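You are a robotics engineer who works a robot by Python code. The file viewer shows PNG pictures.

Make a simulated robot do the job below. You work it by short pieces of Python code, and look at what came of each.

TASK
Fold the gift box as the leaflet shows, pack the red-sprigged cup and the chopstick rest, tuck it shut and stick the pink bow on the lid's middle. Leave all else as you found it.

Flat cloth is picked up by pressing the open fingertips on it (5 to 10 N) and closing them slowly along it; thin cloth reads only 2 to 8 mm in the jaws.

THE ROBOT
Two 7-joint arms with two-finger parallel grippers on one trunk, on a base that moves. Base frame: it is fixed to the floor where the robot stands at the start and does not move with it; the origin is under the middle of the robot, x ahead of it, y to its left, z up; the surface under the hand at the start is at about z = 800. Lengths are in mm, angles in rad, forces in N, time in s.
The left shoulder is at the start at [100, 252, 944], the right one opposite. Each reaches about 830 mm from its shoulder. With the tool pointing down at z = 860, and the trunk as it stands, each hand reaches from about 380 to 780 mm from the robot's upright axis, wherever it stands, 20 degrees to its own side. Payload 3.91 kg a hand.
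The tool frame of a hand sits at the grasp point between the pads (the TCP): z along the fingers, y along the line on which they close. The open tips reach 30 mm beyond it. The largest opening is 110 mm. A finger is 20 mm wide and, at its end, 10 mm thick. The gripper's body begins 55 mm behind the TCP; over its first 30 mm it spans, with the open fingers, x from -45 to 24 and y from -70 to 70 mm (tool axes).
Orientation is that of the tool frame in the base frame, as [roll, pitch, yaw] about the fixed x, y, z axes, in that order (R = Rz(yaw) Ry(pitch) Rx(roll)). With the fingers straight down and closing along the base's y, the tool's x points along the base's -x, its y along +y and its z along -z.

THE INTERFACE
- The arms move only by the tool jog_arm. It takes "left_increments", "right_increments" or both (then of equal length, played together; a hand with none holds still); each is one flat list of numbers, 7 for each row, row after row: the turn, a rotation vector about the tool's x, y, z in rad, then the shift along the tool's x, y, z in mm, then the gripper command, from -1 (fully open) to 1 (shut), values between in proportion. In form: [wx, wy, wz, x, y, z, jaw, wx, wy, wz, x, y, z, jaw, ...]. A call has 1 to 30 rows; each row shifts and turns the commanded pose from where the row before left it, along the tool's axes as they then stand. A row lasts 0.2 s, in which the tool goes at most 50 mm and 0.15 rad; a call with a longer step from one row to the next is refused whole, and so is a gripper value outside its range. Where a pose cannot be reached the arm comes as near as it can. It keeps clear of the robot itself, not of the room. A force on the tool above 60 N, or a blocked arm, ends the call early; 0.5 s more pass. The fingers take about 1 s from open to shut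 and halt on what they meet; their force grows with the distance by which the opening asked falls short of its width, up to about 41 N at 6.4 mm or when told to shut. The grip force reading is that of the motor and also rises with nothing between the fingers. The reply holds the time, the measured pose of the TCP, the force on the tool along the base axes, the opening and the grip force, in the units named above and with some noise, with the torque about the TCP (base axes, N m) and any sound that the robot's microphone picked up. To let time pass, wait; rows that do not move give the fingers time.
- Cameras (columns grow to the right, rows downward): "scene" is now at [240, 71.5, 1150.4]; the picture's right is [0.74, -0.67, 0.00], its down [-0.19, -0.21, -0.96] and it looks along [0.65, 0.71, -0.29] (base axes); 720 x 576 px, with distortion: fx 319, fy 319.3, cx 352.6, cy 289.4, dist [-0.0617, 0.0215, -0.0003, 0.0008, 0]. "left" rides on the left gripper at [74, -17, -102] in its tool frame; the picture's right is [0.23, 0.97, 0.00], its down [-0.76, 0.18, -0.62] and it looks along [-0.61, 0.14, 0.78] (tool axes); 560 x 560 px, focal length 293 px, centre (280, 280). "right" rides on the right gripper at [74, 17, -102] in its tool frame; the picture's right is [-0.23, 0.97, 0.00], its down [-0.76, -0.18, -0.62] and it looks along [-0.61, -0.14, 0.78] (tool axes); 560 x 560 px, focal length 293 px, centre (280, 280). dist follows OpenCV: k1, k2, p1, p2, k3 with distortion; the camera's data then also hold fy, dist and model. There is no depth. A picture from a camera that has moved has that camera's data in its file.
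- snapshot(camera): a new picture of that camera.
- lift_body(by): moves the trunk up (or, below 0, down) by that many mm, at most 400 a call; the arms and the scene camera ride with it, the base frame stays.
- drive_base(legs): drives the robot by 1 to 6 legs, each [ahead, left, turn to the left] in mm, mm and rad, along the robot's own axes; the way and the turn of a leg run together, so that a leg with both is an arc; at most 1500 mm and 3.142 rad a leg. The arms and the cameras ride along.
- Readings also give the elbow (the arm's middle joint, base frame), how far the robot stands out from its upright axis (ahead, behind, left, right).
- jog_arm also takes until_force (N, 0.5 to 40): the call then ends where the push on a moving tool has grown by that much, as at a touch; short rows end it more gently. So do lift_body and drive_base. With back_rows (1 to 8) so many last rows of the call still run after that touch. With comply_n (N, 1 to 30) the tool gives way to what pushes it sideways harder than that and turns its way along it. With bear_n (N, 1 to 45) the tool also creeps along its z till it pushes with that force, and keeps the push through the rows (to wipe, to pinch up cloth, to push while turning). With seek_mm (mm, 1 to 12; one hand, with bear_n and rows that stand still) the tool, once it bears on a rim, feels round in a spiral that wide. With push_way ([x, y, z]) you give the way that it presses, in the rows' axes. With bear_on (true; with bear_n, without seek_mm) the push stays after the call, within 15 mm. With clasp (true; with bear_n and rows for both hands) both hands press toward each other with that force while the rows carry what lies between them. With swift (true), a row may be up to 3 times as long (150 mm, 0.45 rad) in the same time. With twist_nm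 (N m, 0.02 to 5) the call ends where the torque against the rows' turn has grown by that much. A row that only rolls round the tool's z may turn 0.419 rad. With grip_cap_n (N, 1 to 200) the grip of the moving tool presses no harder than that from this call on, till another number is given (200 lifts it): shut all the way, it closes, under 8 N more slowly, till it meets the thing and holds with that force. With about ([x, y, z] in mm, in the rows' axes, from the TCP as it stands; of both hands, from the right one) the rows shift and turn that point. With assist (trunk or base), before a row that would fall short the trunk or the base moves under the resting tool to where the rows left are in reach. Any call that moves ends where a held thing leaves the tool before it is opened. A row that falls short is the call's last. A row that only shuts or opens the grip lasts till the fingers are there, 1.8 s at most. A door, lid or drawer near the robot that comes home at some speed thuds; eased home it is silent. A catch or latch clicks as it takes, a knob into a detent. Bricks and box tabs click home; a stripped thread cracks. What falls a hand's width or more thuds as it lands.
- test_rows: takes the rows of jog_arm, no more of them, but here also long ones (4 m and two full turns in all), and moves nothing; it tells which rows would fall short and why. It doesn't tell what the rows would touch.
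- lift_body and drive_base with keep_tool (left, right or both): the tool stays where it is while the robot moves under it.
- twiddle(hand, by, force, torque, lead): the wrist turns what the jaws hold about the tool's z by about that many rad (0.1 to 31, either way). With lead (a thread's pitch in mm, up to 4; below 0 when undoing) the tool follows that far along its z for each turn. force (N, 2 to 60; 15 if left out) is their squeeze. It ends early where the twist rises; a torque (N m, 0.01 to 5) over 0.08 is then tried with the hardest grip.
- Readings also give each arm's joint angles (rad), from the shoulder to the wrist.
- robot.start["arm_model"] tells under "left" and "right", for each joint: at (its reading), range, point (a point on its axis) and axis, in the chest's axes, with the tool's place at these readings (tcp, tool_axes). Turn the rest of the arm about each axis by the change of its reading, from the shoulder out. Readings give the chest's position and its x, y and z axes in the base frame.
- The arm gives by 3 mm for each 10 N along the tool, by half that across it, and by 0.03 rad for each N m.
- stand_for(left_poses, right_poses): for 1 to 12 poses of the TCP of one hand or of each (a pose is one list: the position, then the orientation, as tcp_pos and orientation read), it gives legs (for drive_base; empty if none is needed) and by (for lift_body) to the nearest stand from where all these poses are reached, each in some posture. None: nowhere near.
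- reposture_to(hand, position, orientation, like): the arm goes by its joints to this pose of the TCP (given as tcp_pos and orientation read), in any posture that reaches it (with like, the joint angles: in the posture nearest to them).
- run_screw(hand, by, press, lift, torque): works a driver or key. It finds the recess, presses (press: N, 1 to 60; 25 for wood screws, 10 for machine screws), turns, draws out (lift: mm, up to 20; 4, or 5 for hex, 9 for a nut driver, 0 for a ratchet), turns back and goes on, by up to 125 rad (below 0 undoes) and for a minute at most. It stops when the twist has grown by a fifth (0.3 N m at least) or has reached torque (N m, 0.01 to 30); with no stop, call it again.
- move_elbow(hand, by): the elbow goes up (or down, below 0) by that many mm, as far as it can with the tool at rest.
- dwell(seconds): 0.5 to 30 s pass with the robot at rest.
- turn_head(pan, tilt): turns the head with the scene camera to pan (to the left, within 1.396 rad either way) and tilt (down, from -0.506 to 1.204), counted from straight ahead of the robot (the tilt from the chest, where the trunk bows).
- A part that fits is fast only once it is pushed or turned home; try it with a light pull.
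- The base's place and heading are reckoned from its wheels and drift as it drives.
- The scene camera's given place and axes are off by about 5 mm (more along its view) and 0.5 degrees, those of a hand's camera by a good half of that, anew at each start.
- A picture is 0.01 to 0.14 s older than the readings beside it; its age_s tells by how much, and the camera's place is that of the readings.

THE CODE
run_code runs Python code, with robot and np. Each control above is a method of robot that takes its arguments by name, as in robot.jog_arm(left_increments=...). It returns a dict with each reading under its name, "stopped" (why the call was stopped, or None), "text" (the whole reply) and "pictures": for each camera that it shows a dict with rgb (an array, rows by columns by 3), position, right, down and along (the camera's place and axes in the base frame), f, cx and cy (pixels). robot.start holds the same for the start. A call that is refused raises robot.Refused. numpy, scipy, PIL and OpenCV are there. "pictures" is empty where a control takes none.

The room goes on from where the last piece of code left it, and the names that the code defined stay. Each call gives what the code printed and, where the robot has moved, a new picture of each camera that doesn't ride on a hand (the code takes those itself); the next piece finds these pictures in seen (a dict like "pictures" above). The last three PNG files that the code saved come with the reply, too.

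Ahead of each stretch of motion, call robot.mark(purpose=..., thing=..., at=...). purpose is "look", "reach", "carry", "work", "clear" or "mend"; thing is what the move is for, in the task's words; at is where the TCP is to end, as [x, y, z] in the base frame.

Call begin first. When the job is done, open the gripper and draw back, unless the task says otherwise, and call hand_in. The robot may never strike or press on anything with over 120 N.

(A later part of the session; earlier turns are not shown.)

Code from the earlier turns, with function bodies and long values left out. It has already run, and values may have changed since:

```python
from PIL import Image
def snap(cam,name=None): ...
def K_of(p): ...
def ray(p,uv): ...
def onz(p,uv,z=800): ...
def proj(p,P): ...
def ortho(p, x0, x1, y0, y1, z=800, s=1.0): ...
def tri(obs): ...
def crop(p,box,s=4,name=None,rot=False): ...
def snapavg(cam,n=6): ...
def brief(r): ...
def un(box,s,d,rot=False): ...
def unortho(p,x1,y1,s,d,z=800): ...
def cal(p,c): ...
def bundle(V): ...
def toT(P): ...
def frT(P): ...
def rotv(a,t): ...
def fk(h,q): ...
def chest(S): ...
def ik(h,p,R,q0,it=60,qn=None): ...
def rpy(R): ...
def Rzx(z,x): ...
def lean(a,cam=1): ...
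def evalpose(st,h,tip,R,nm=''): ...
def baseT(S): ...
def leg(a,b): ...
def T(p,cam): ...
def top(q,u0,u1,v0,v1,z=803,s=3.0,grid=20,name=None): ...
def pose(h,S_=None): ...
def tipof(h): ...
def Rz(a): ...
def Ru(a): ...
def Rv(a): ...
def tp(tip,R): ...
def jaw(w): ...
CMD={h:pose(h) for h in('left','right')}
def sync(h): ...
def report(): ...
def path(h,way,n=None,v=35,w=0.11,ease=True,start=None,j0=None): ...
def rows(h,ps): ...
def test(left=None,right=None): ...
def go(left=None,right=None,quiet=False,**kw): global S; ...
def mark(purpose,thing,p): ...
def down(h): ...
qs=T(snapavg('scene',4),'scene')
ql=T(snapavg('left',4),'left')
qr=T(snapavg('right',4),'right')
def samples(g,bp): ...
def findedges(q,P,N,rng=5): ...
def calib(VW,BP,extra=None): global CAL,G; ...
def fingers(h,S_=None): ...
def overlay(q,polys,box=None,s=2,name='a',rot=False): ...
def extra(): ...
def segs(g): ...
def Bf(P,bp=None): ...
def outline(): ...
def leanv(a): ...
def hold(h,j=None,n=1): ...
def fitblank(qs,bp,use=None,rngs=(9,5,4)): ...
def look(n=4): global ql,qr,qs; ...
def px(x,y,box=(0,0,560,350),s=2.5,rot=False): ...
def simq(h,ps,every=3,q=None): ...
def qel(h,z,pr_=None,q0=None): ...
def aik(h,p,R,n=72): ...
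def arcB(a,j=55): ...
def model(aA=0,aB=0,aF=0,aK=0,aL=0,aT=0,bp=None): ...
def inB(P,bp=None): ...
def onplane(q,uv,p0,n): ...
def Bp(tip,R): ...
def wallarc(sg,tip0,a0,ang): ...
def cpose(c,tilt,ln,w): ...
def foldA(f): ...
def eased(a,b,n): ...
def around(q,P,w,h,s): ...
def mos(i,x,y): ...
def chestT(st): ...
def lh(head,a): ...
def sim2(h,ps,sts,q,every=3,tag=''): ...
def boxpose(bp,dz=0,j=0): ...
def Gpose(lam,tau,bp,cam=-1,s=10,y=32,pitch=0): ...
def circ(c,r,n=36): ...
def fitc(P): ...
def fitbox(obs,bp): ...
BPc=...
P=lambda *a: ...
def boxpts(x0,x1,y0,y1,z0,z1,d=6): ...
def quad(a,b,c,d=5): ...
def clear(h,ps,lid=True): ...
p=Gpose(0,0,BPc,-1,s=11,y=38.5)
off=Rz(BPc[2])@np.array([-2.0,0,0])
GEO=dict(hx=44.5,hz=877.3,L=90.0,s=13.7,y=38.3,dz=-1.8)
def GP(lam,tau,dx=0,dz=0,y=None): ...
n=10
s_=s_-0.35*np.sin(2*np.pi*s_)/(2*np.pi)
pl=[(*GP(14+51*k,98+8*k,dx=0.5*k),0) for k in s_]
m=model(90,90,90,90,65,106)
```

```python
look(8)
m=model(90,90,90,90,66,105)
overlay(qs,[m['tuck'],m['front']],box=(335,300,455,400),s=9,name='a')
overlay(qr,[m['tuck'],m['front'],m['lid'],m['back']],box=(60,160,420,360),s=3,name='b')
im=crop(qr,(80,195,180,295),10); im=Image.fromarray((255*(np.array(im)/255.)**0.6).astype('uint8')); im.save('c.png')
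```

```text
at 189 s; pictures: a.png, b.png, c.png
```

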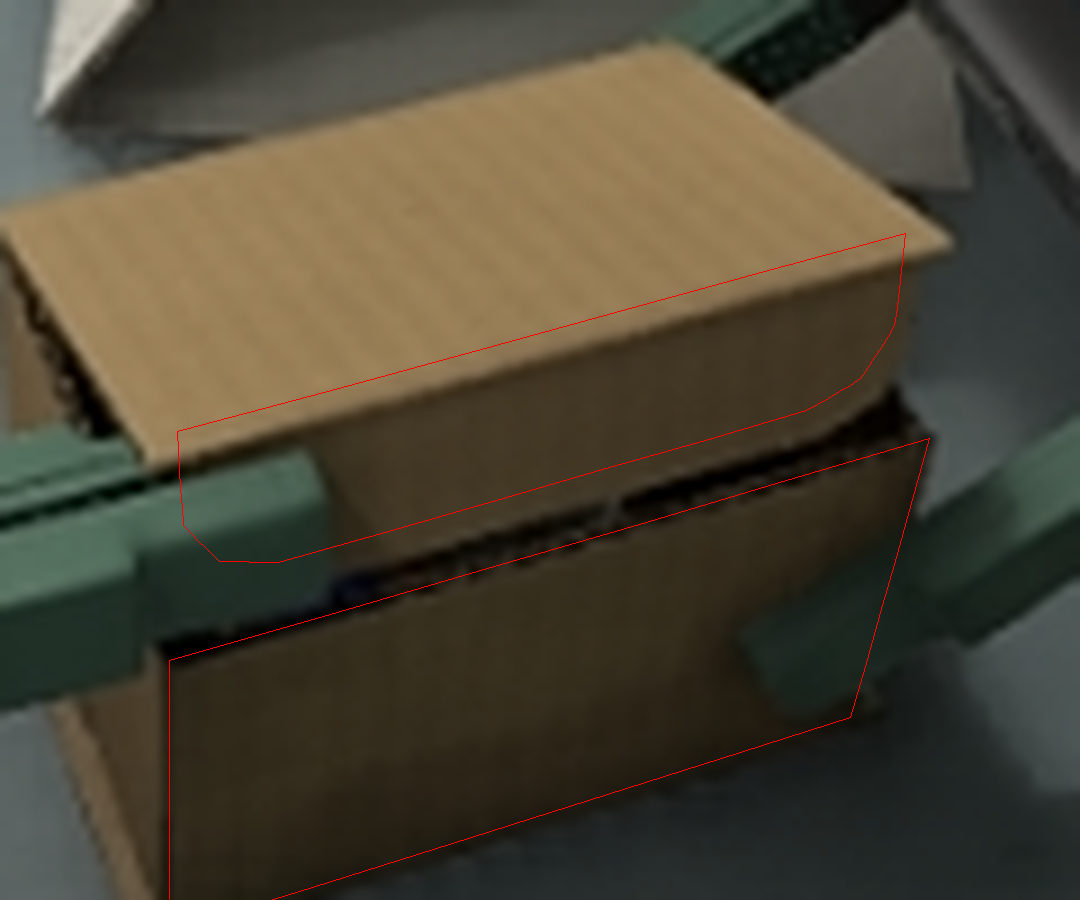

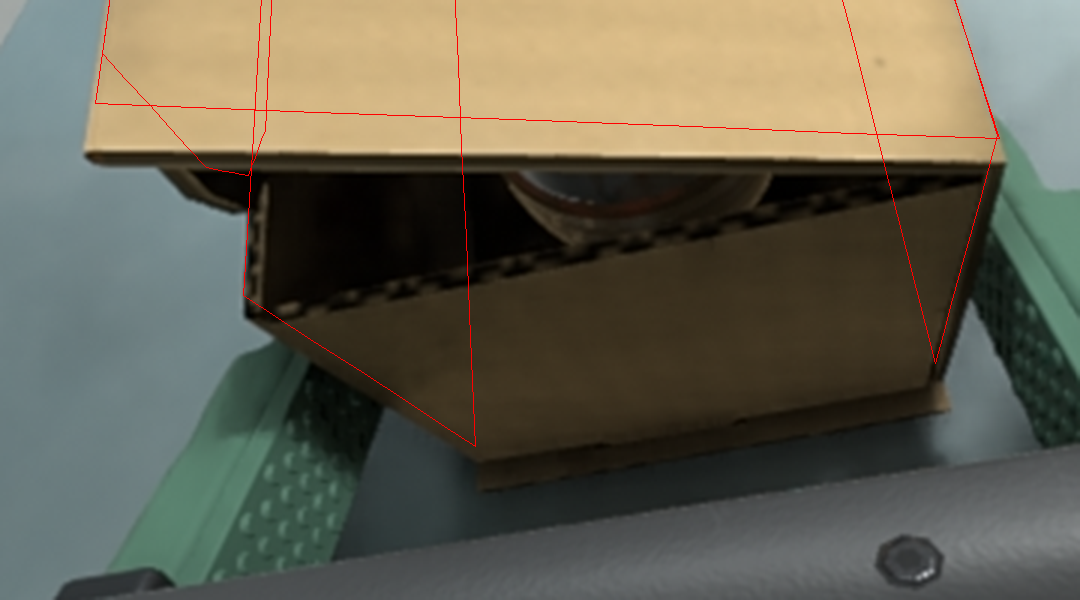

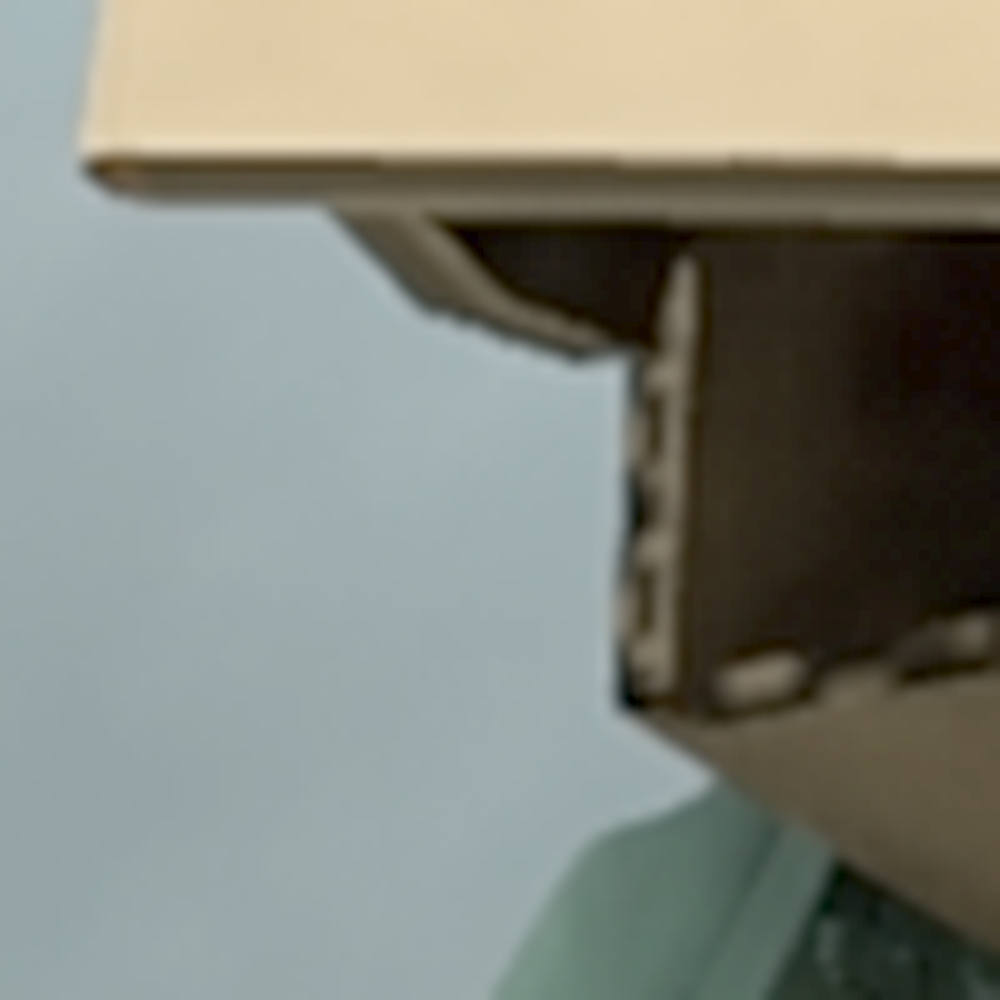

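```python
def xzline(q,uv):
    a=inB(onz(q,uv,870).ravel()); b=inB(onz(q,uv,900).ravel()); return a[[0,2]],b[[0,2]]
def inter(l1,l2):
    A=np.c_[l1[1]-l1[0],l2[0]-l2[1]]; t=np.linalg.solve(A,l2[0]-l1[0]); return l1[0]+t[0]*(l1[1]-l1[0])
bs=(335,300,455,400); br=(80,195,180,295)
print('wall outer top',inter(xzline(qs,px(700,505,bs,9)),xzline(qr,px(622,500,br,10))))
print('wall inner top',inter(xzline(qs,px(700,490,bs,9)),xzline(qr,px(695,500,br,10))))
print('tuck outer low',inter(xzline(qs,px(700,476,bs,9)),xzline(qr,px(650,230,br,10))))
print('lid corner',inB(tri([qs,qr],[px(953,241,bs,9),px(82,165,br,10)])[0] if isinstance(tri([qs,qr],[px(953,241,bs,9),px(82,165,br,10)]),tuple) else tri([qs,qr],[px(953,241,bs,9),px(82,165,br,10)])))
```

```text
wall outer top [-46.9 878.9]
wall inner top [-44.  878.4]
tuck outer low [-44.  882.1]
Traceback (most recent call last):
  File "code84", line 9, in <module>
    print('lid corner',inB(tri([qs,qr],[px(953,241,bs,9),px(82,165,br,10)])[0] if isinstance(tri([qs,qr],[px(953,241,bs,9),px(82,165,br,10)]),tuple) else tri([qs,qr],[px(953,241,bs,9),px(82,165,br,10)])))
                                                                                             ~~~^^^^^^^^^^^^^^^^^^^^^^^^^^^^^^^^^^^^^^^^^^^^^
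TypeError: tri() takes 1 positional argument but 2 were given
at 189 s; pictures: none, as the robot has not moved
```

```python
seq=[(65.1,173.5),(65.4,177),(66.0,179.5),(67.4,180.3),(69.4,180.3),(71.4,180.3),(72.8,180.2),(73.5,180)]
pl=[(*GP(l,b-l,dx=0.2,y=39),0) for l,b in seq]
mark('work','tuck flap into the gift box',pl[-1][0])
go(left=pl,until_force=7)
print(inB(tipof('left')),inB(tipof('right')))
look(6)
overlay(qs,[],box=(335,300,455,400),s=9,name='a')
overlay(ql,[],box=(100,140,460,500),s=3,name='b')
overlay(qr,[],box=(60,160,420,360),s=3,name='c')
```

```text
t 191.2 stopped None ["left joints allow a turn about the tool's z of: [1.745, -5.585]"]
l tip [ 85.7 150.5 888.5] err [-0.3  0.2  1.2] [-0.   0.1  0.2] F [-1.8 -1.3  2.6] M [-0.08, -0.16, 0.04] open 1.7 24.9 elb [-215. -220.  844.] q [1.36, 0.04, -1.13, 1.49, -1.05, 0.82, -1.25]
r tip [141.5 217.4 835. ] err [ 1.8 -0.7  0.1] [ 0.2 -0.1 -0.2] F [0.8 1.  0.6] M [0.09, -0.08, -0.12] open 94.9 6.3 elb [ 575.  146. 1043.] q [2.26, 1.8, -2.07, 2.14, -0.7, 0.75, -1.44]
[-42.5  39.2 888.5] [ -1.2 -37.4 835. ]
at 191 s; pictures: scene, a.png, b.png, c.png
```

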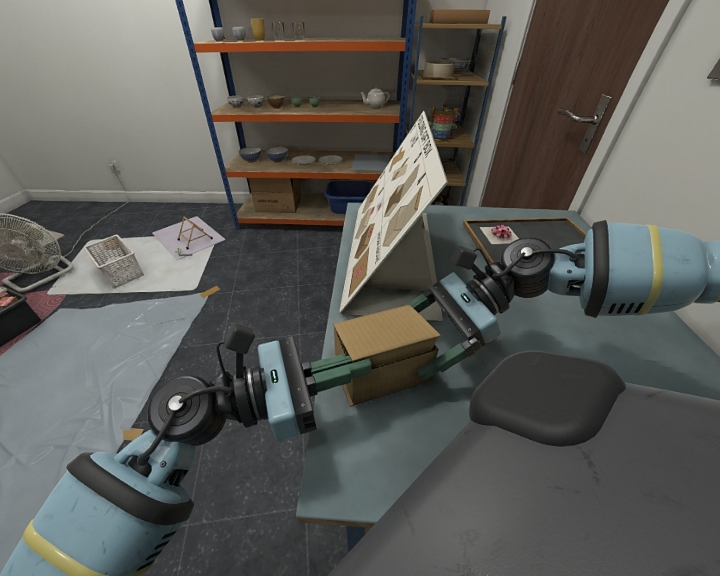

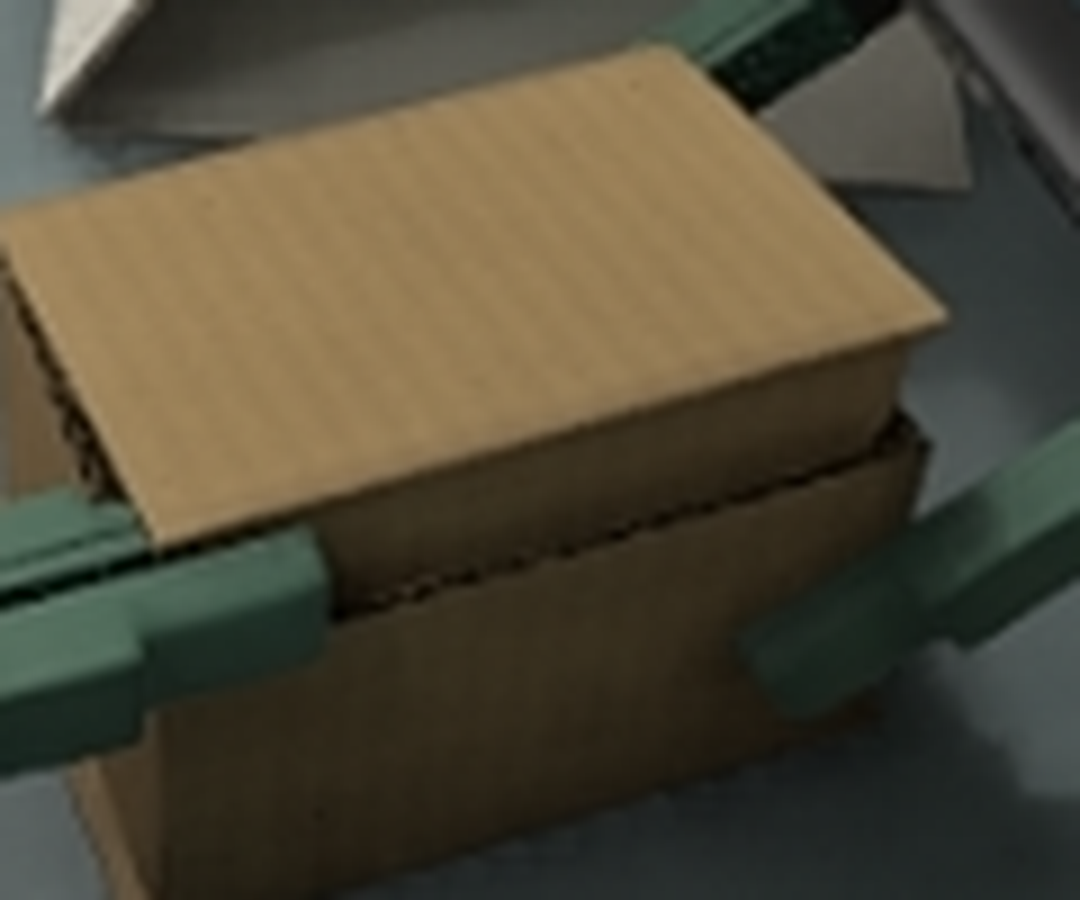

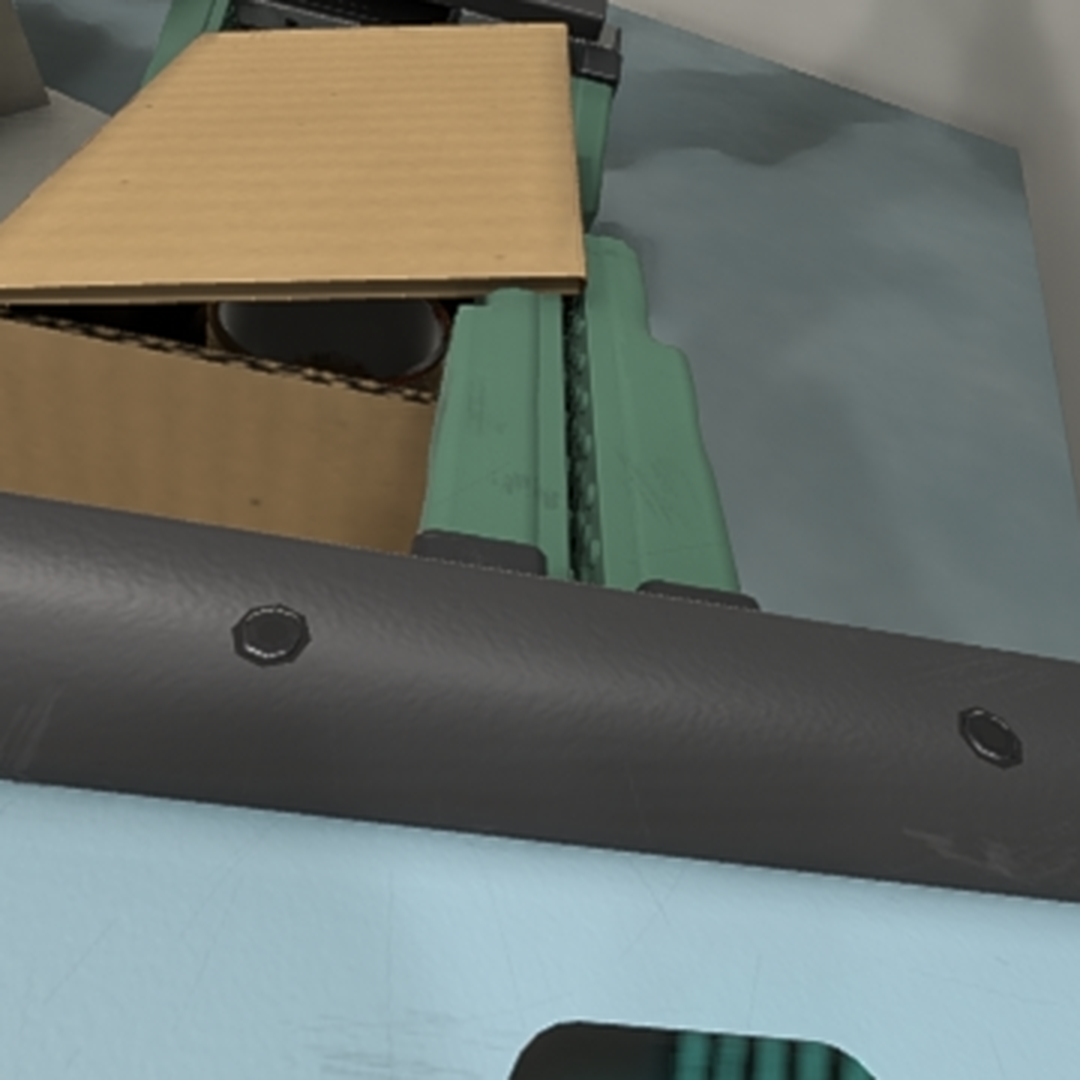

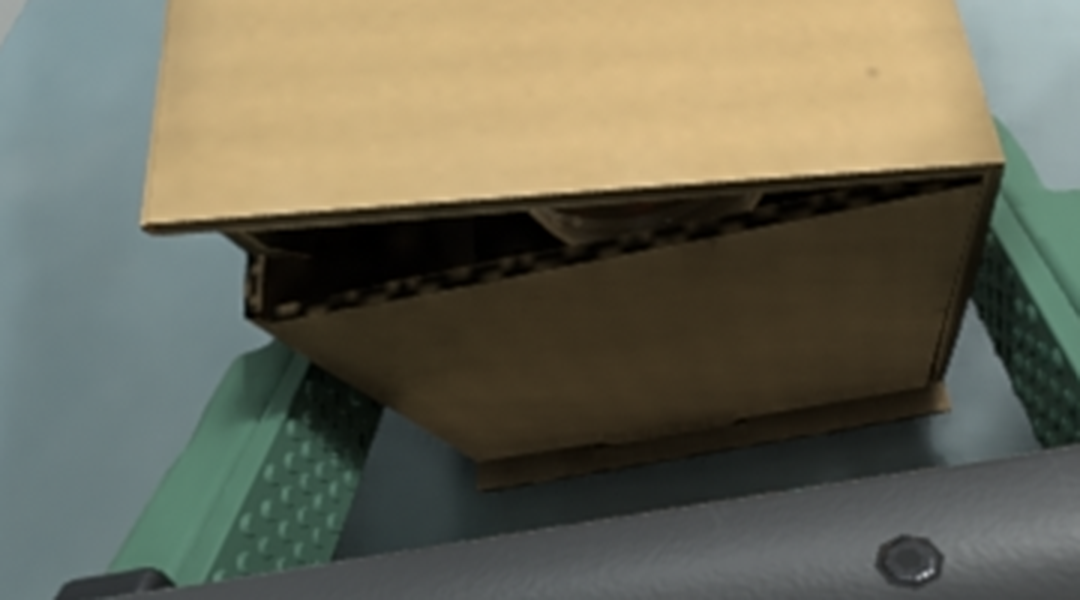

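```python
p=GP(73.5,106.5,dx=-0.8,y=39)
mark('clear','tuck flap of the gift box',p[0])
go(left=[(*p,7),(*p,7)])
print(inB(tipof('left')),inB(tipof('right')))
look(6)
overlay(qs,[],box=(335,300,455,400),s=9,name='a')
overlay(ql,[],box=(100,140,460,500),s=3,name='b')
overlay(qr,[],box=(60,160,420,360),s=3,name='c')
```

```text
t 192.0 stopped None ["left joints allow a turn about the tool's z of: [1.745, -5.585]"]
l tip [ 86.  149.4 888.5] err [-0.4  0.1  1.1] [0.2 0.  0.2] F [-1.4  0.1  1.8] M [0.03, -0.04, -0.05] open 7.4 0.1 elb [-216. -220.  839.] q [1.36, 0.04, -1.13, 1.5, -1.05, 0.82, -1.25]
r tip [141.8 217.3 834.9] err [ 2.1 -0.7 -0. ] [ 0.3 -0.2 -0. ] F [ 0.5 -0.5 -0.2] M [0.03, -0.03, 0.01] open 95.2 6.9 elb [ 575.  146. 1043.] q [2.26, 1.8, -2.07, 2.14, -0.69, 0.75, -1.44]
[-43.6  39.3 888.5] [ -1.4 -37.8 834.9]
at 192 s; pictures: scene, a.png, b.png, c.png
```

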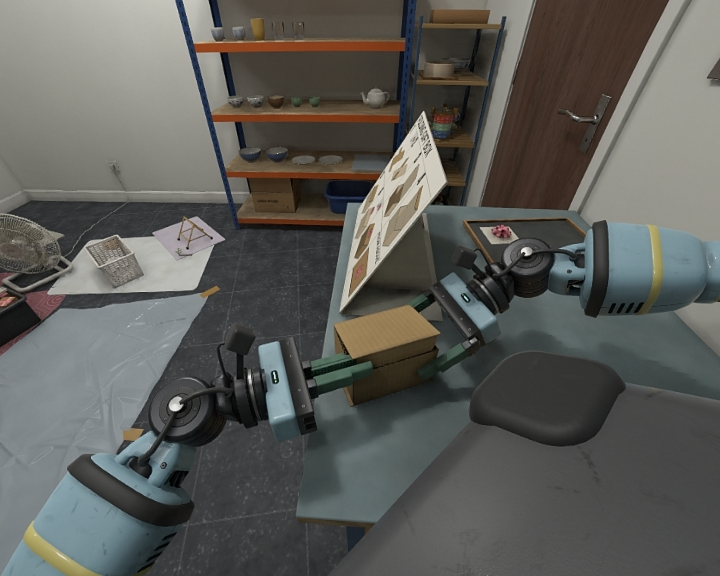

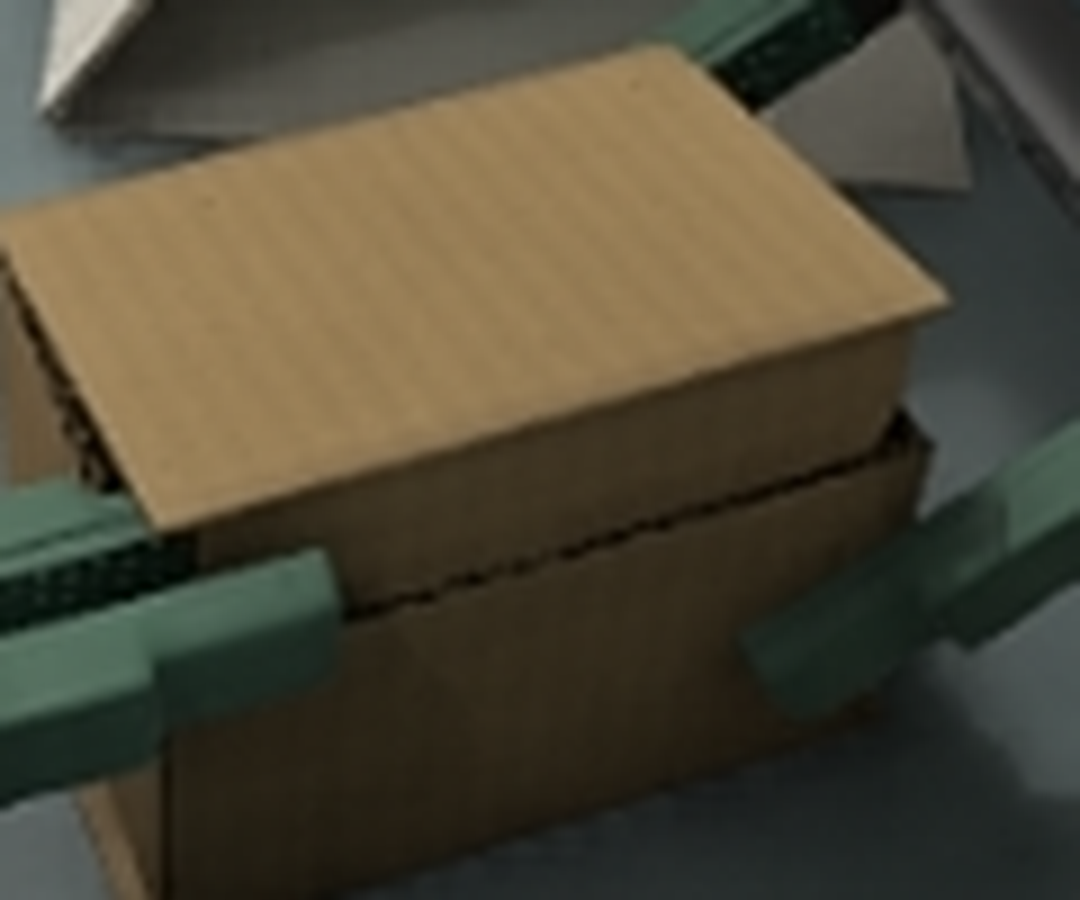

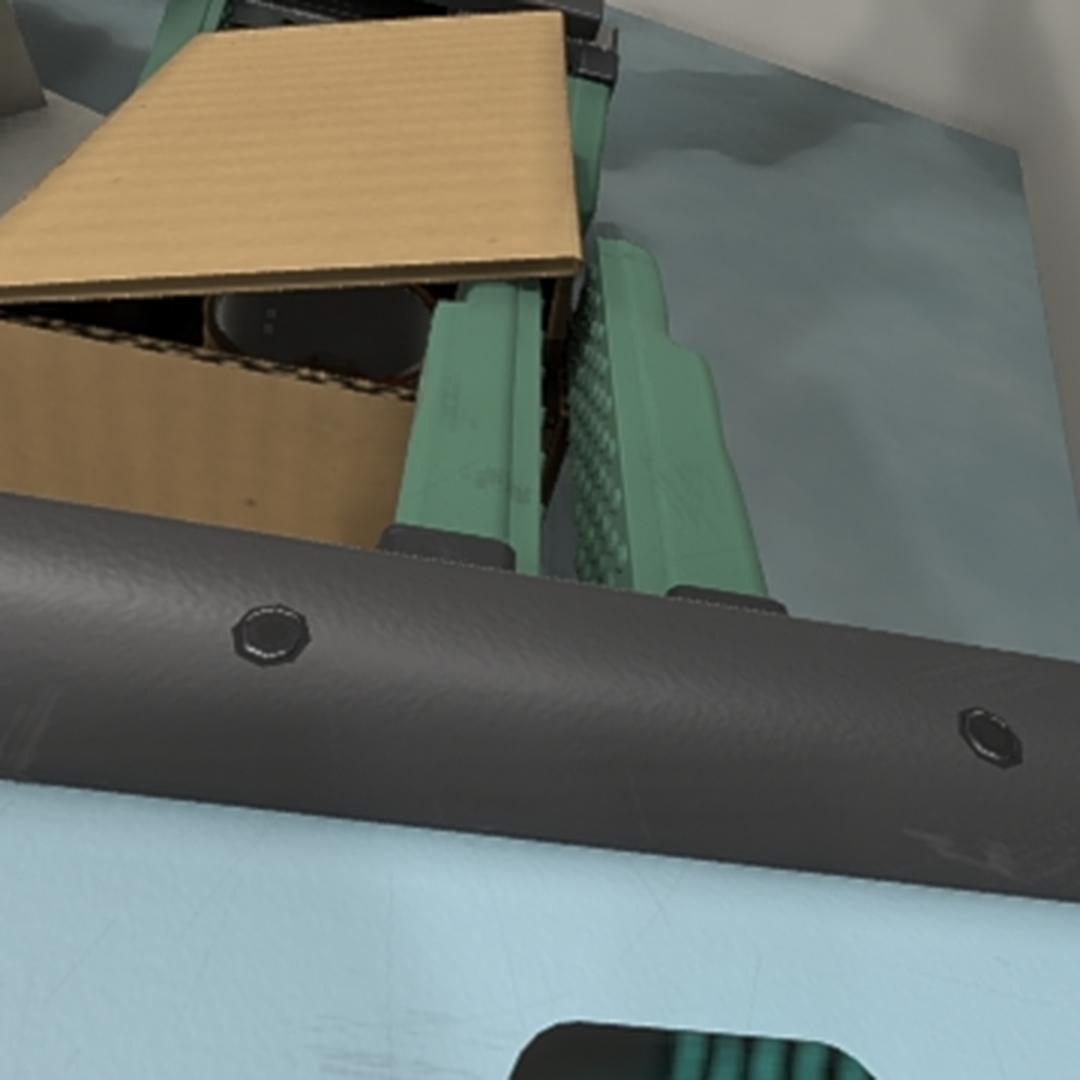

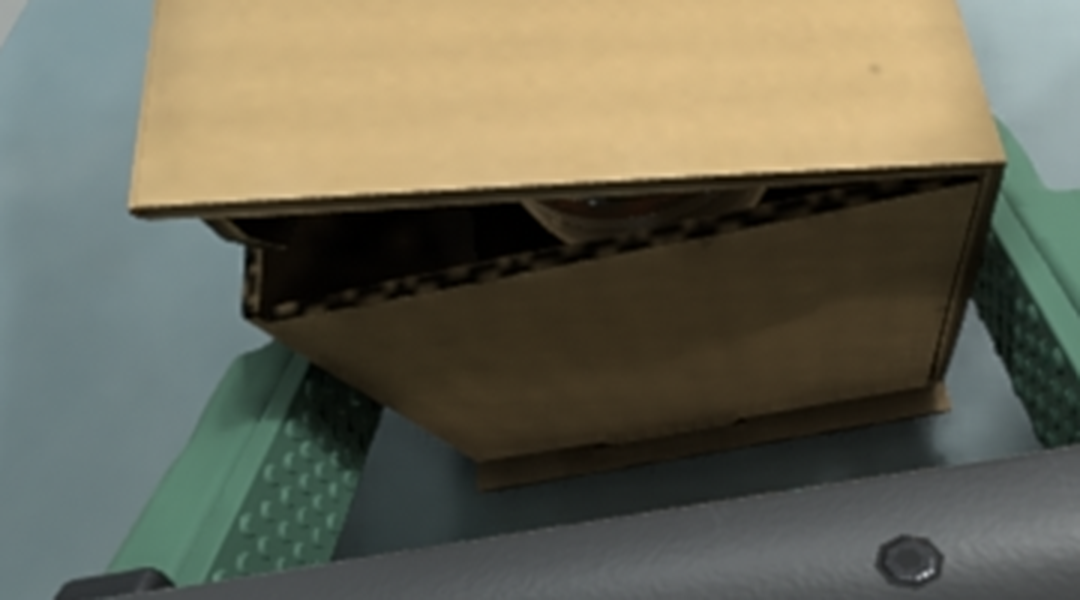

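```python
def lidedge(q):
    im=q['rgb'].astype(float)[:,:,0]; out=[]
    for x in range(115,160,5):
        c=im[200:260,x-2:x+3].mean(1); i=np.argmax(c<c[:5].mean()*0.65); th=c[:5].mean()*0.65
        out.append(200+i-1+(c[i-1]-th)/(c[i-1]-c[i]))
    return np.mean(out)
e0=lidedge(qr); look(4); e1=lidedge(qr)
S=robot.dwell(seconds=0.5); report(); look(6); print(e0,e1,lidedge(qr))
overlay(qr,[],box=(60,160,420,360),s=3,name='c')
```

```text
t 192.5 stopped None ['left_mean force: [-0.59, 0.55, 2.34]', 'right_mean force: [0.48, 0.14, 0.27]']
l tip [ 86.  149.4 888.5] err [-0.4  0.1  1.1] [ 0.2 -0.   0.2] F [-0.6  0.9  1.6] M [0.01, -0.03, 0.03] open 7.4 0.0 elb [-216. -220.  839.] q [1.36, 0.04, -1.13, 1.5, -1.05, 0.82, -1.25]
r tip [141.8 217.3 834.9] err [ 2.1 -0.7 -0. ] [ 0.3 -0.2 -0. ] F [ 1.3 -0.3 -0.7] M [0.1, -0.03, 0.03] open 95.2 6.7 elb [ 575.  146. 1043.] q [2.26, 1.8, -2.07, 2.14, -0.69, 0.75, -1.44]
226.9389970219518 226.93889555869677 226.904244711966
at 193 s; pictures: scene, c.png
```

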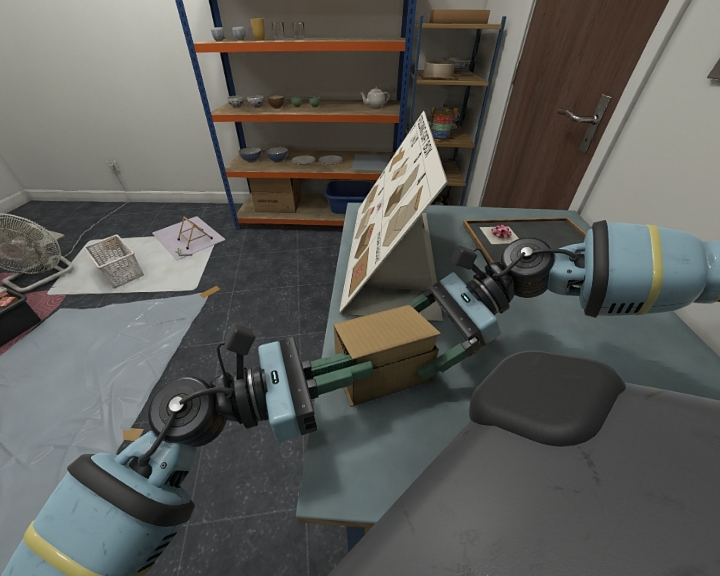

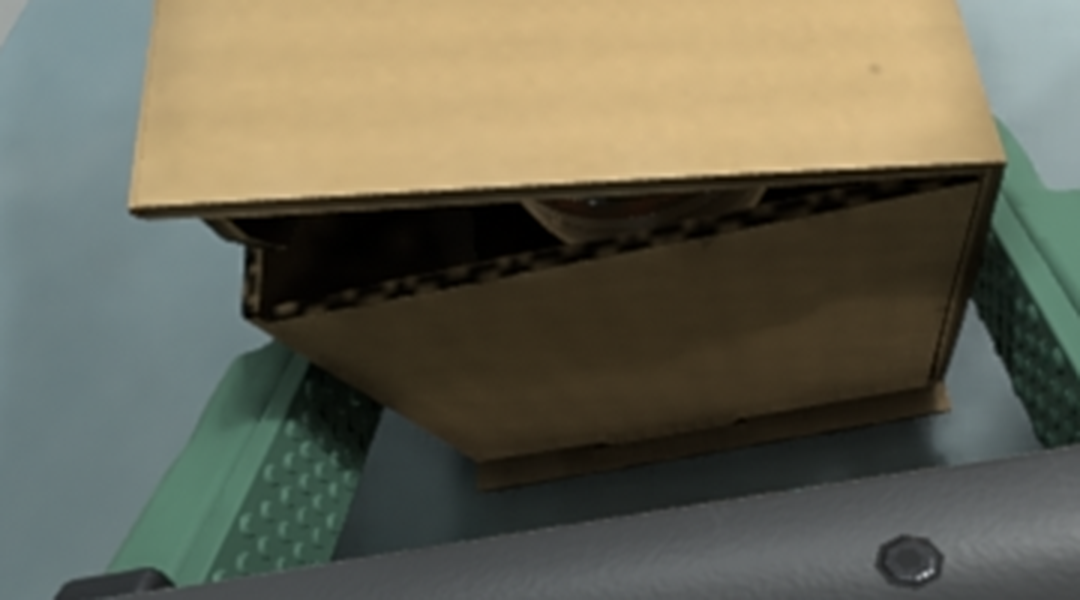

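```python
def RL(pitch): a=np.radians(pitch); return Rzx(np.array([0,-np.cos(a),-np.sin(a)]),np.array([0,0,1.]))
print(inB(CMD['left'][0]+30*CMD['left'][1][:,2]))
pts=[((-43.9,42,889.3),0),((-43.9,53,889.8),0),((-43.9,67,890),0),((-43,76,895),1),((-39,78,908),5),((-33,72,921),10),((-28,56,927),14),((-26,33,927),16),((-26,13,924),17),((-26,4,920),17)]
pl=[(*Bp(p,RL(a)),7) for p,a in pts]
test(pl); simq('left',pl,3)
mark('reach','lid of the gift box',pl[-1][0])
go(left=pl)
print(inB(tipof('left')))
look(4)
overlay(qs,[],box=(335,300,455,400),s=9,name='a')
overlay(ql,[],box=(100,140,460,500),s=3,name='b')
overlay(qr,[],box=(60,60,420,360),s=3,name='c')
print(lidedge(qr))
```

```text
[-43.9  39.  887.4]
test: every row is in reach
0 [1.36, 0.05, -1.13, 1.5, -1.05, 0.82, -1.25] 0.0 E [-219. -222.  840.] W [-121.   66.  889.]
3 [1.38, 0.12, -1.1, 1.55, -1.03, 0.86, -1.23] 0.0 E [-240. -237.  845.] W [-153.   55.  899.]
6 [1.64, 0.08, -1.21, 1.55, -1.15, 0.83, -0.93] 0.0 E [-263. -194.  914.] W [-133.   78.  980.]
9 [1.69, -0.04, -1.29, 1.47, -1.22, 0.77, -0.86] 0.0 E [-235. -162.  928.] W [-83. 101. 984.]
t 194.9 stopped None ["left joints allow a turn about the tool's z of: [2.094, -5.236]"]
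l tip [111.3 180.  921.8] err [-1.   1.2  1.7] [ 0.1 -0.1 -0.3] F [0.2 0.4 0.3] M [0.01, -0.04, 0.04] open 7.9 0.0 elb [-235. -160.  928.] q [1.7, -0.04, -1.29, 1.46, -1.19, 0.78, -0.88]
r tip [141.5 217.4 834.8] err [ 1.8 -0.6 -0.1] [ 0.1 -0.1 -0. ] F [-0.   0.6 -0.4] M [-0.01, -0.02, -0.03] open 95.2 7.2 elb [ 573.  144. 1042.] q [2.26, 1.8, -2.07, 2.14, -0.69, 0.75, -1.44]
[-24.7   4.5 921.8]
226.55849571820215
at 195 s; pictures: scene, a.png, b.png, c.png
```

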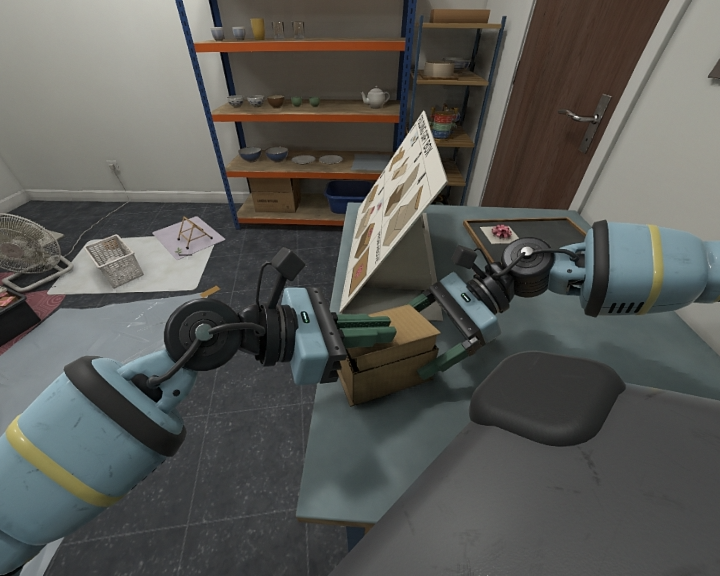

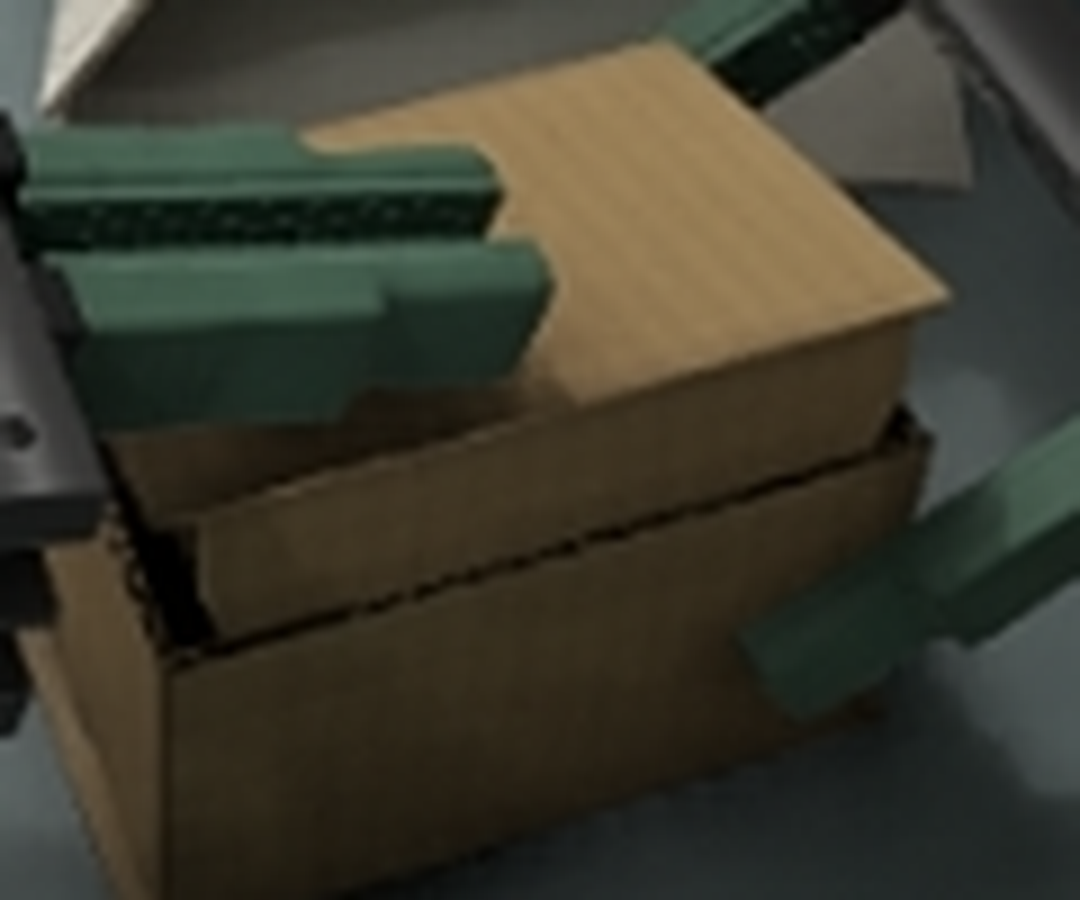

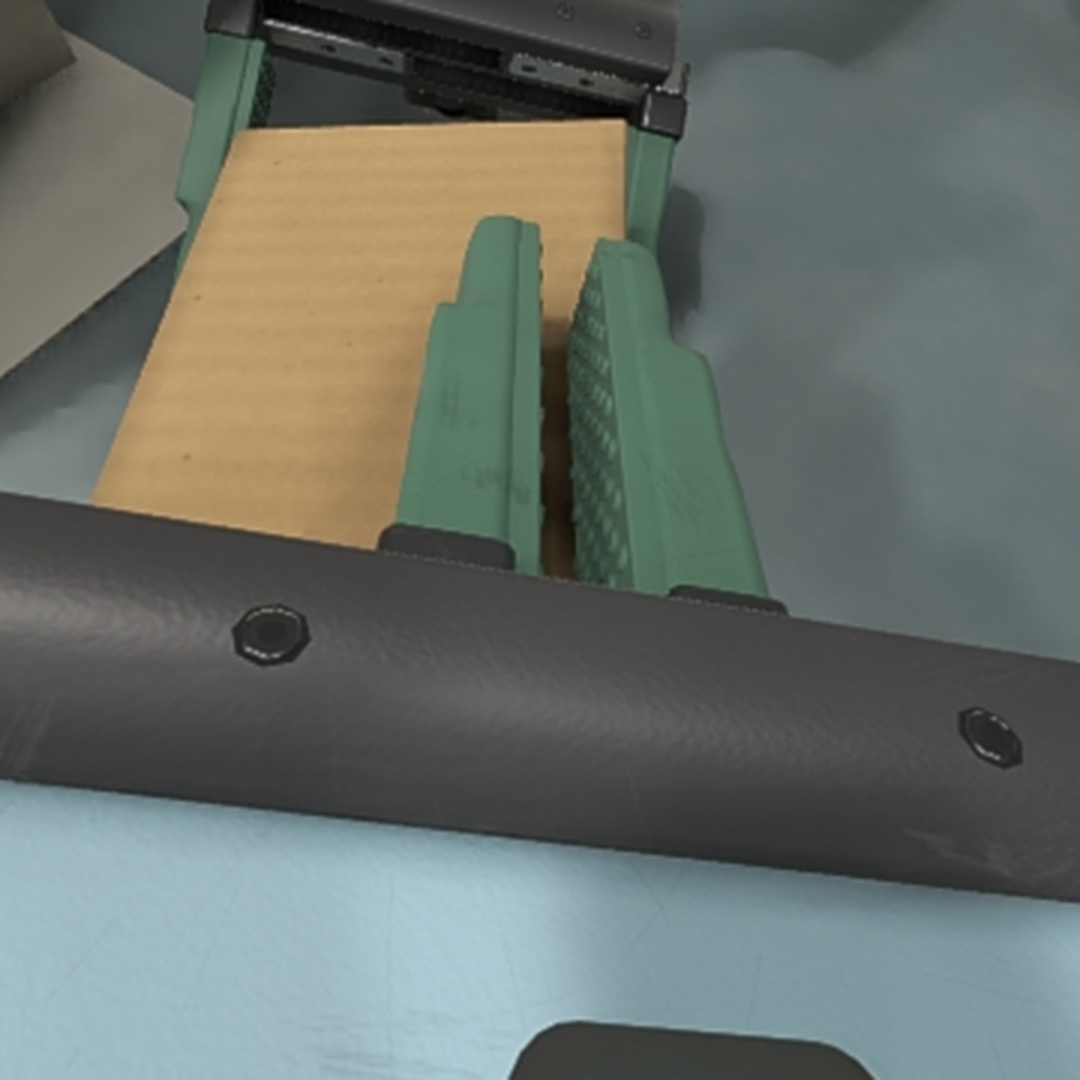

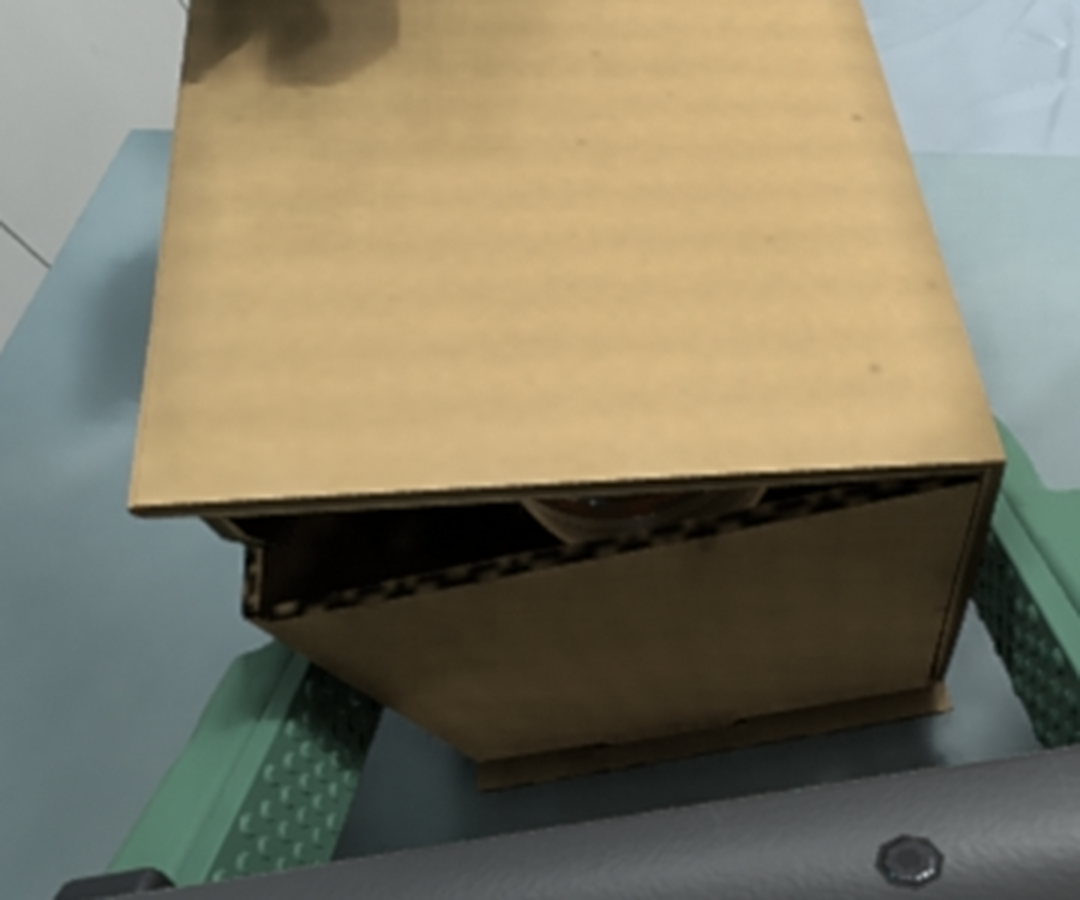

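```python
pts=[(-26,4,915.5),(-27,4,911),(-28.2,4,906.5),(-29.2,4,902),(-29.9,4,897.5),(-30.3,4,893.5),(-30.5,4,890),(-30.5,4,887.5),(-30.5,4,885.5),(-30.5,4,883.7),(-30.5,4,882.2),(-30.5,4,881)]
pl=[(*Bp(p,RL(17)),7) for p in pts]
mark('work','lid of the gift box',Bp((-30.5,4,888),RL(17))[0])
go(left=pl,until_force=11)
print(S['text'])
print(inB(tipof('left')))
look(6)
overlay(qs,[],box=(335,300,455,400),s=9,name='a')
overlay(ql,[],box=(100,140,460,500),s=3,name='b')
overlay(qr,[],box=(60,20,420,360),s=3,name='c')
```

```text
t 197.9 stopped stopped in row 12 (left hand): the force on the tool changed by as much as was asked; the commanded pose now lies on the row's line, as far along as the tool got ["left joints allow a turn about the tool's z of: [2.094, -5.236]", "stopped in row 12 (left hand): the force on the tool changed by as much as was asked; the commanded pose now lies on the row's line, as far along as the tool got"]
l tip [115.1 174.8 890.8] err [1.1 0.1 9.5] [ 0.2 -0.6 -0.2] F [-0.2  0.2  1.8] M [0.04, -0.05, 0.03] open 7.9 0.0 elb [-232. -169.  910.] q [1.63, -0.03, -1.31, 1.46, -1.21, 0.76, -0.93]
r tip [141.6 217.1 834.8] err [ 1.9 -0.8 -0.1] [ 0.1 -0.1 -0. ] F [ 0.4 -0.4  0.9] M [0.0, 0.0, 0.04] open 95.5 8.2 elb [ 573.  144. 1042.] q [2.26, 1.8, -2.07, 2.14, -0.69, 0.75, -1.44]
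clock: 197.9
left_tcp_pos: [431.5, -78.6, 899.3]
left_orientation: [3.138, -1.285, 0.678]
left_force: [-0.2, 0.1, 1.8]
left_torque: [0.05, -0.04, 0.03]
left_opening: 7.9
left_grip_force: 0.0
left_joint angles: [1.632, -0.031, -1.311, 1.461, -1.206, 0.757, -0.932]
left_elbow: [222.9, -491.1, 909.8]
right_tcp_pos: [487.1, 3.9, 849.9]
right_orientation: [3.139, -1.044, -2.461]
right_force: [0.5, -0.3, 0.9]
right_torque: [0.0, 0.0, 0.04]
right_opening: 95.5
right_grip_force: 8.2
right_joint angles: [2.264, 1.796, -2.068, 2.138, -0.691, 0.754, -1.443]
right_elbow: [900.4, 44.3, 1042.0]
left joints allow a turn about the tool's z of: [2.094, -5.236]
trunk travel left (down, up): [-326.0, 189.0]
robot x, y, heading: [646.3, -484.2, 2.645]
stands out: [519.0, 311.0, 310.0, 649.0]
chest position: [599.0, -452.7, 1074.0]
chest axes: [[-0.7444, 0.4021, -0.5331], [-0.4752, -0.8799, 0.0], [-0.469, 0.2533, 0.8461]]
head pan, tilt: [-0.723, 0.721]
stopped in row 12 (left hand): the force on the tool changed by as much as was asked; the commanded pose now lies on the row's line, as far along as the tool got
[-30.9   2.9 890.8]
at 198 s; pictures: scene, a.png, b.png, c.png
```

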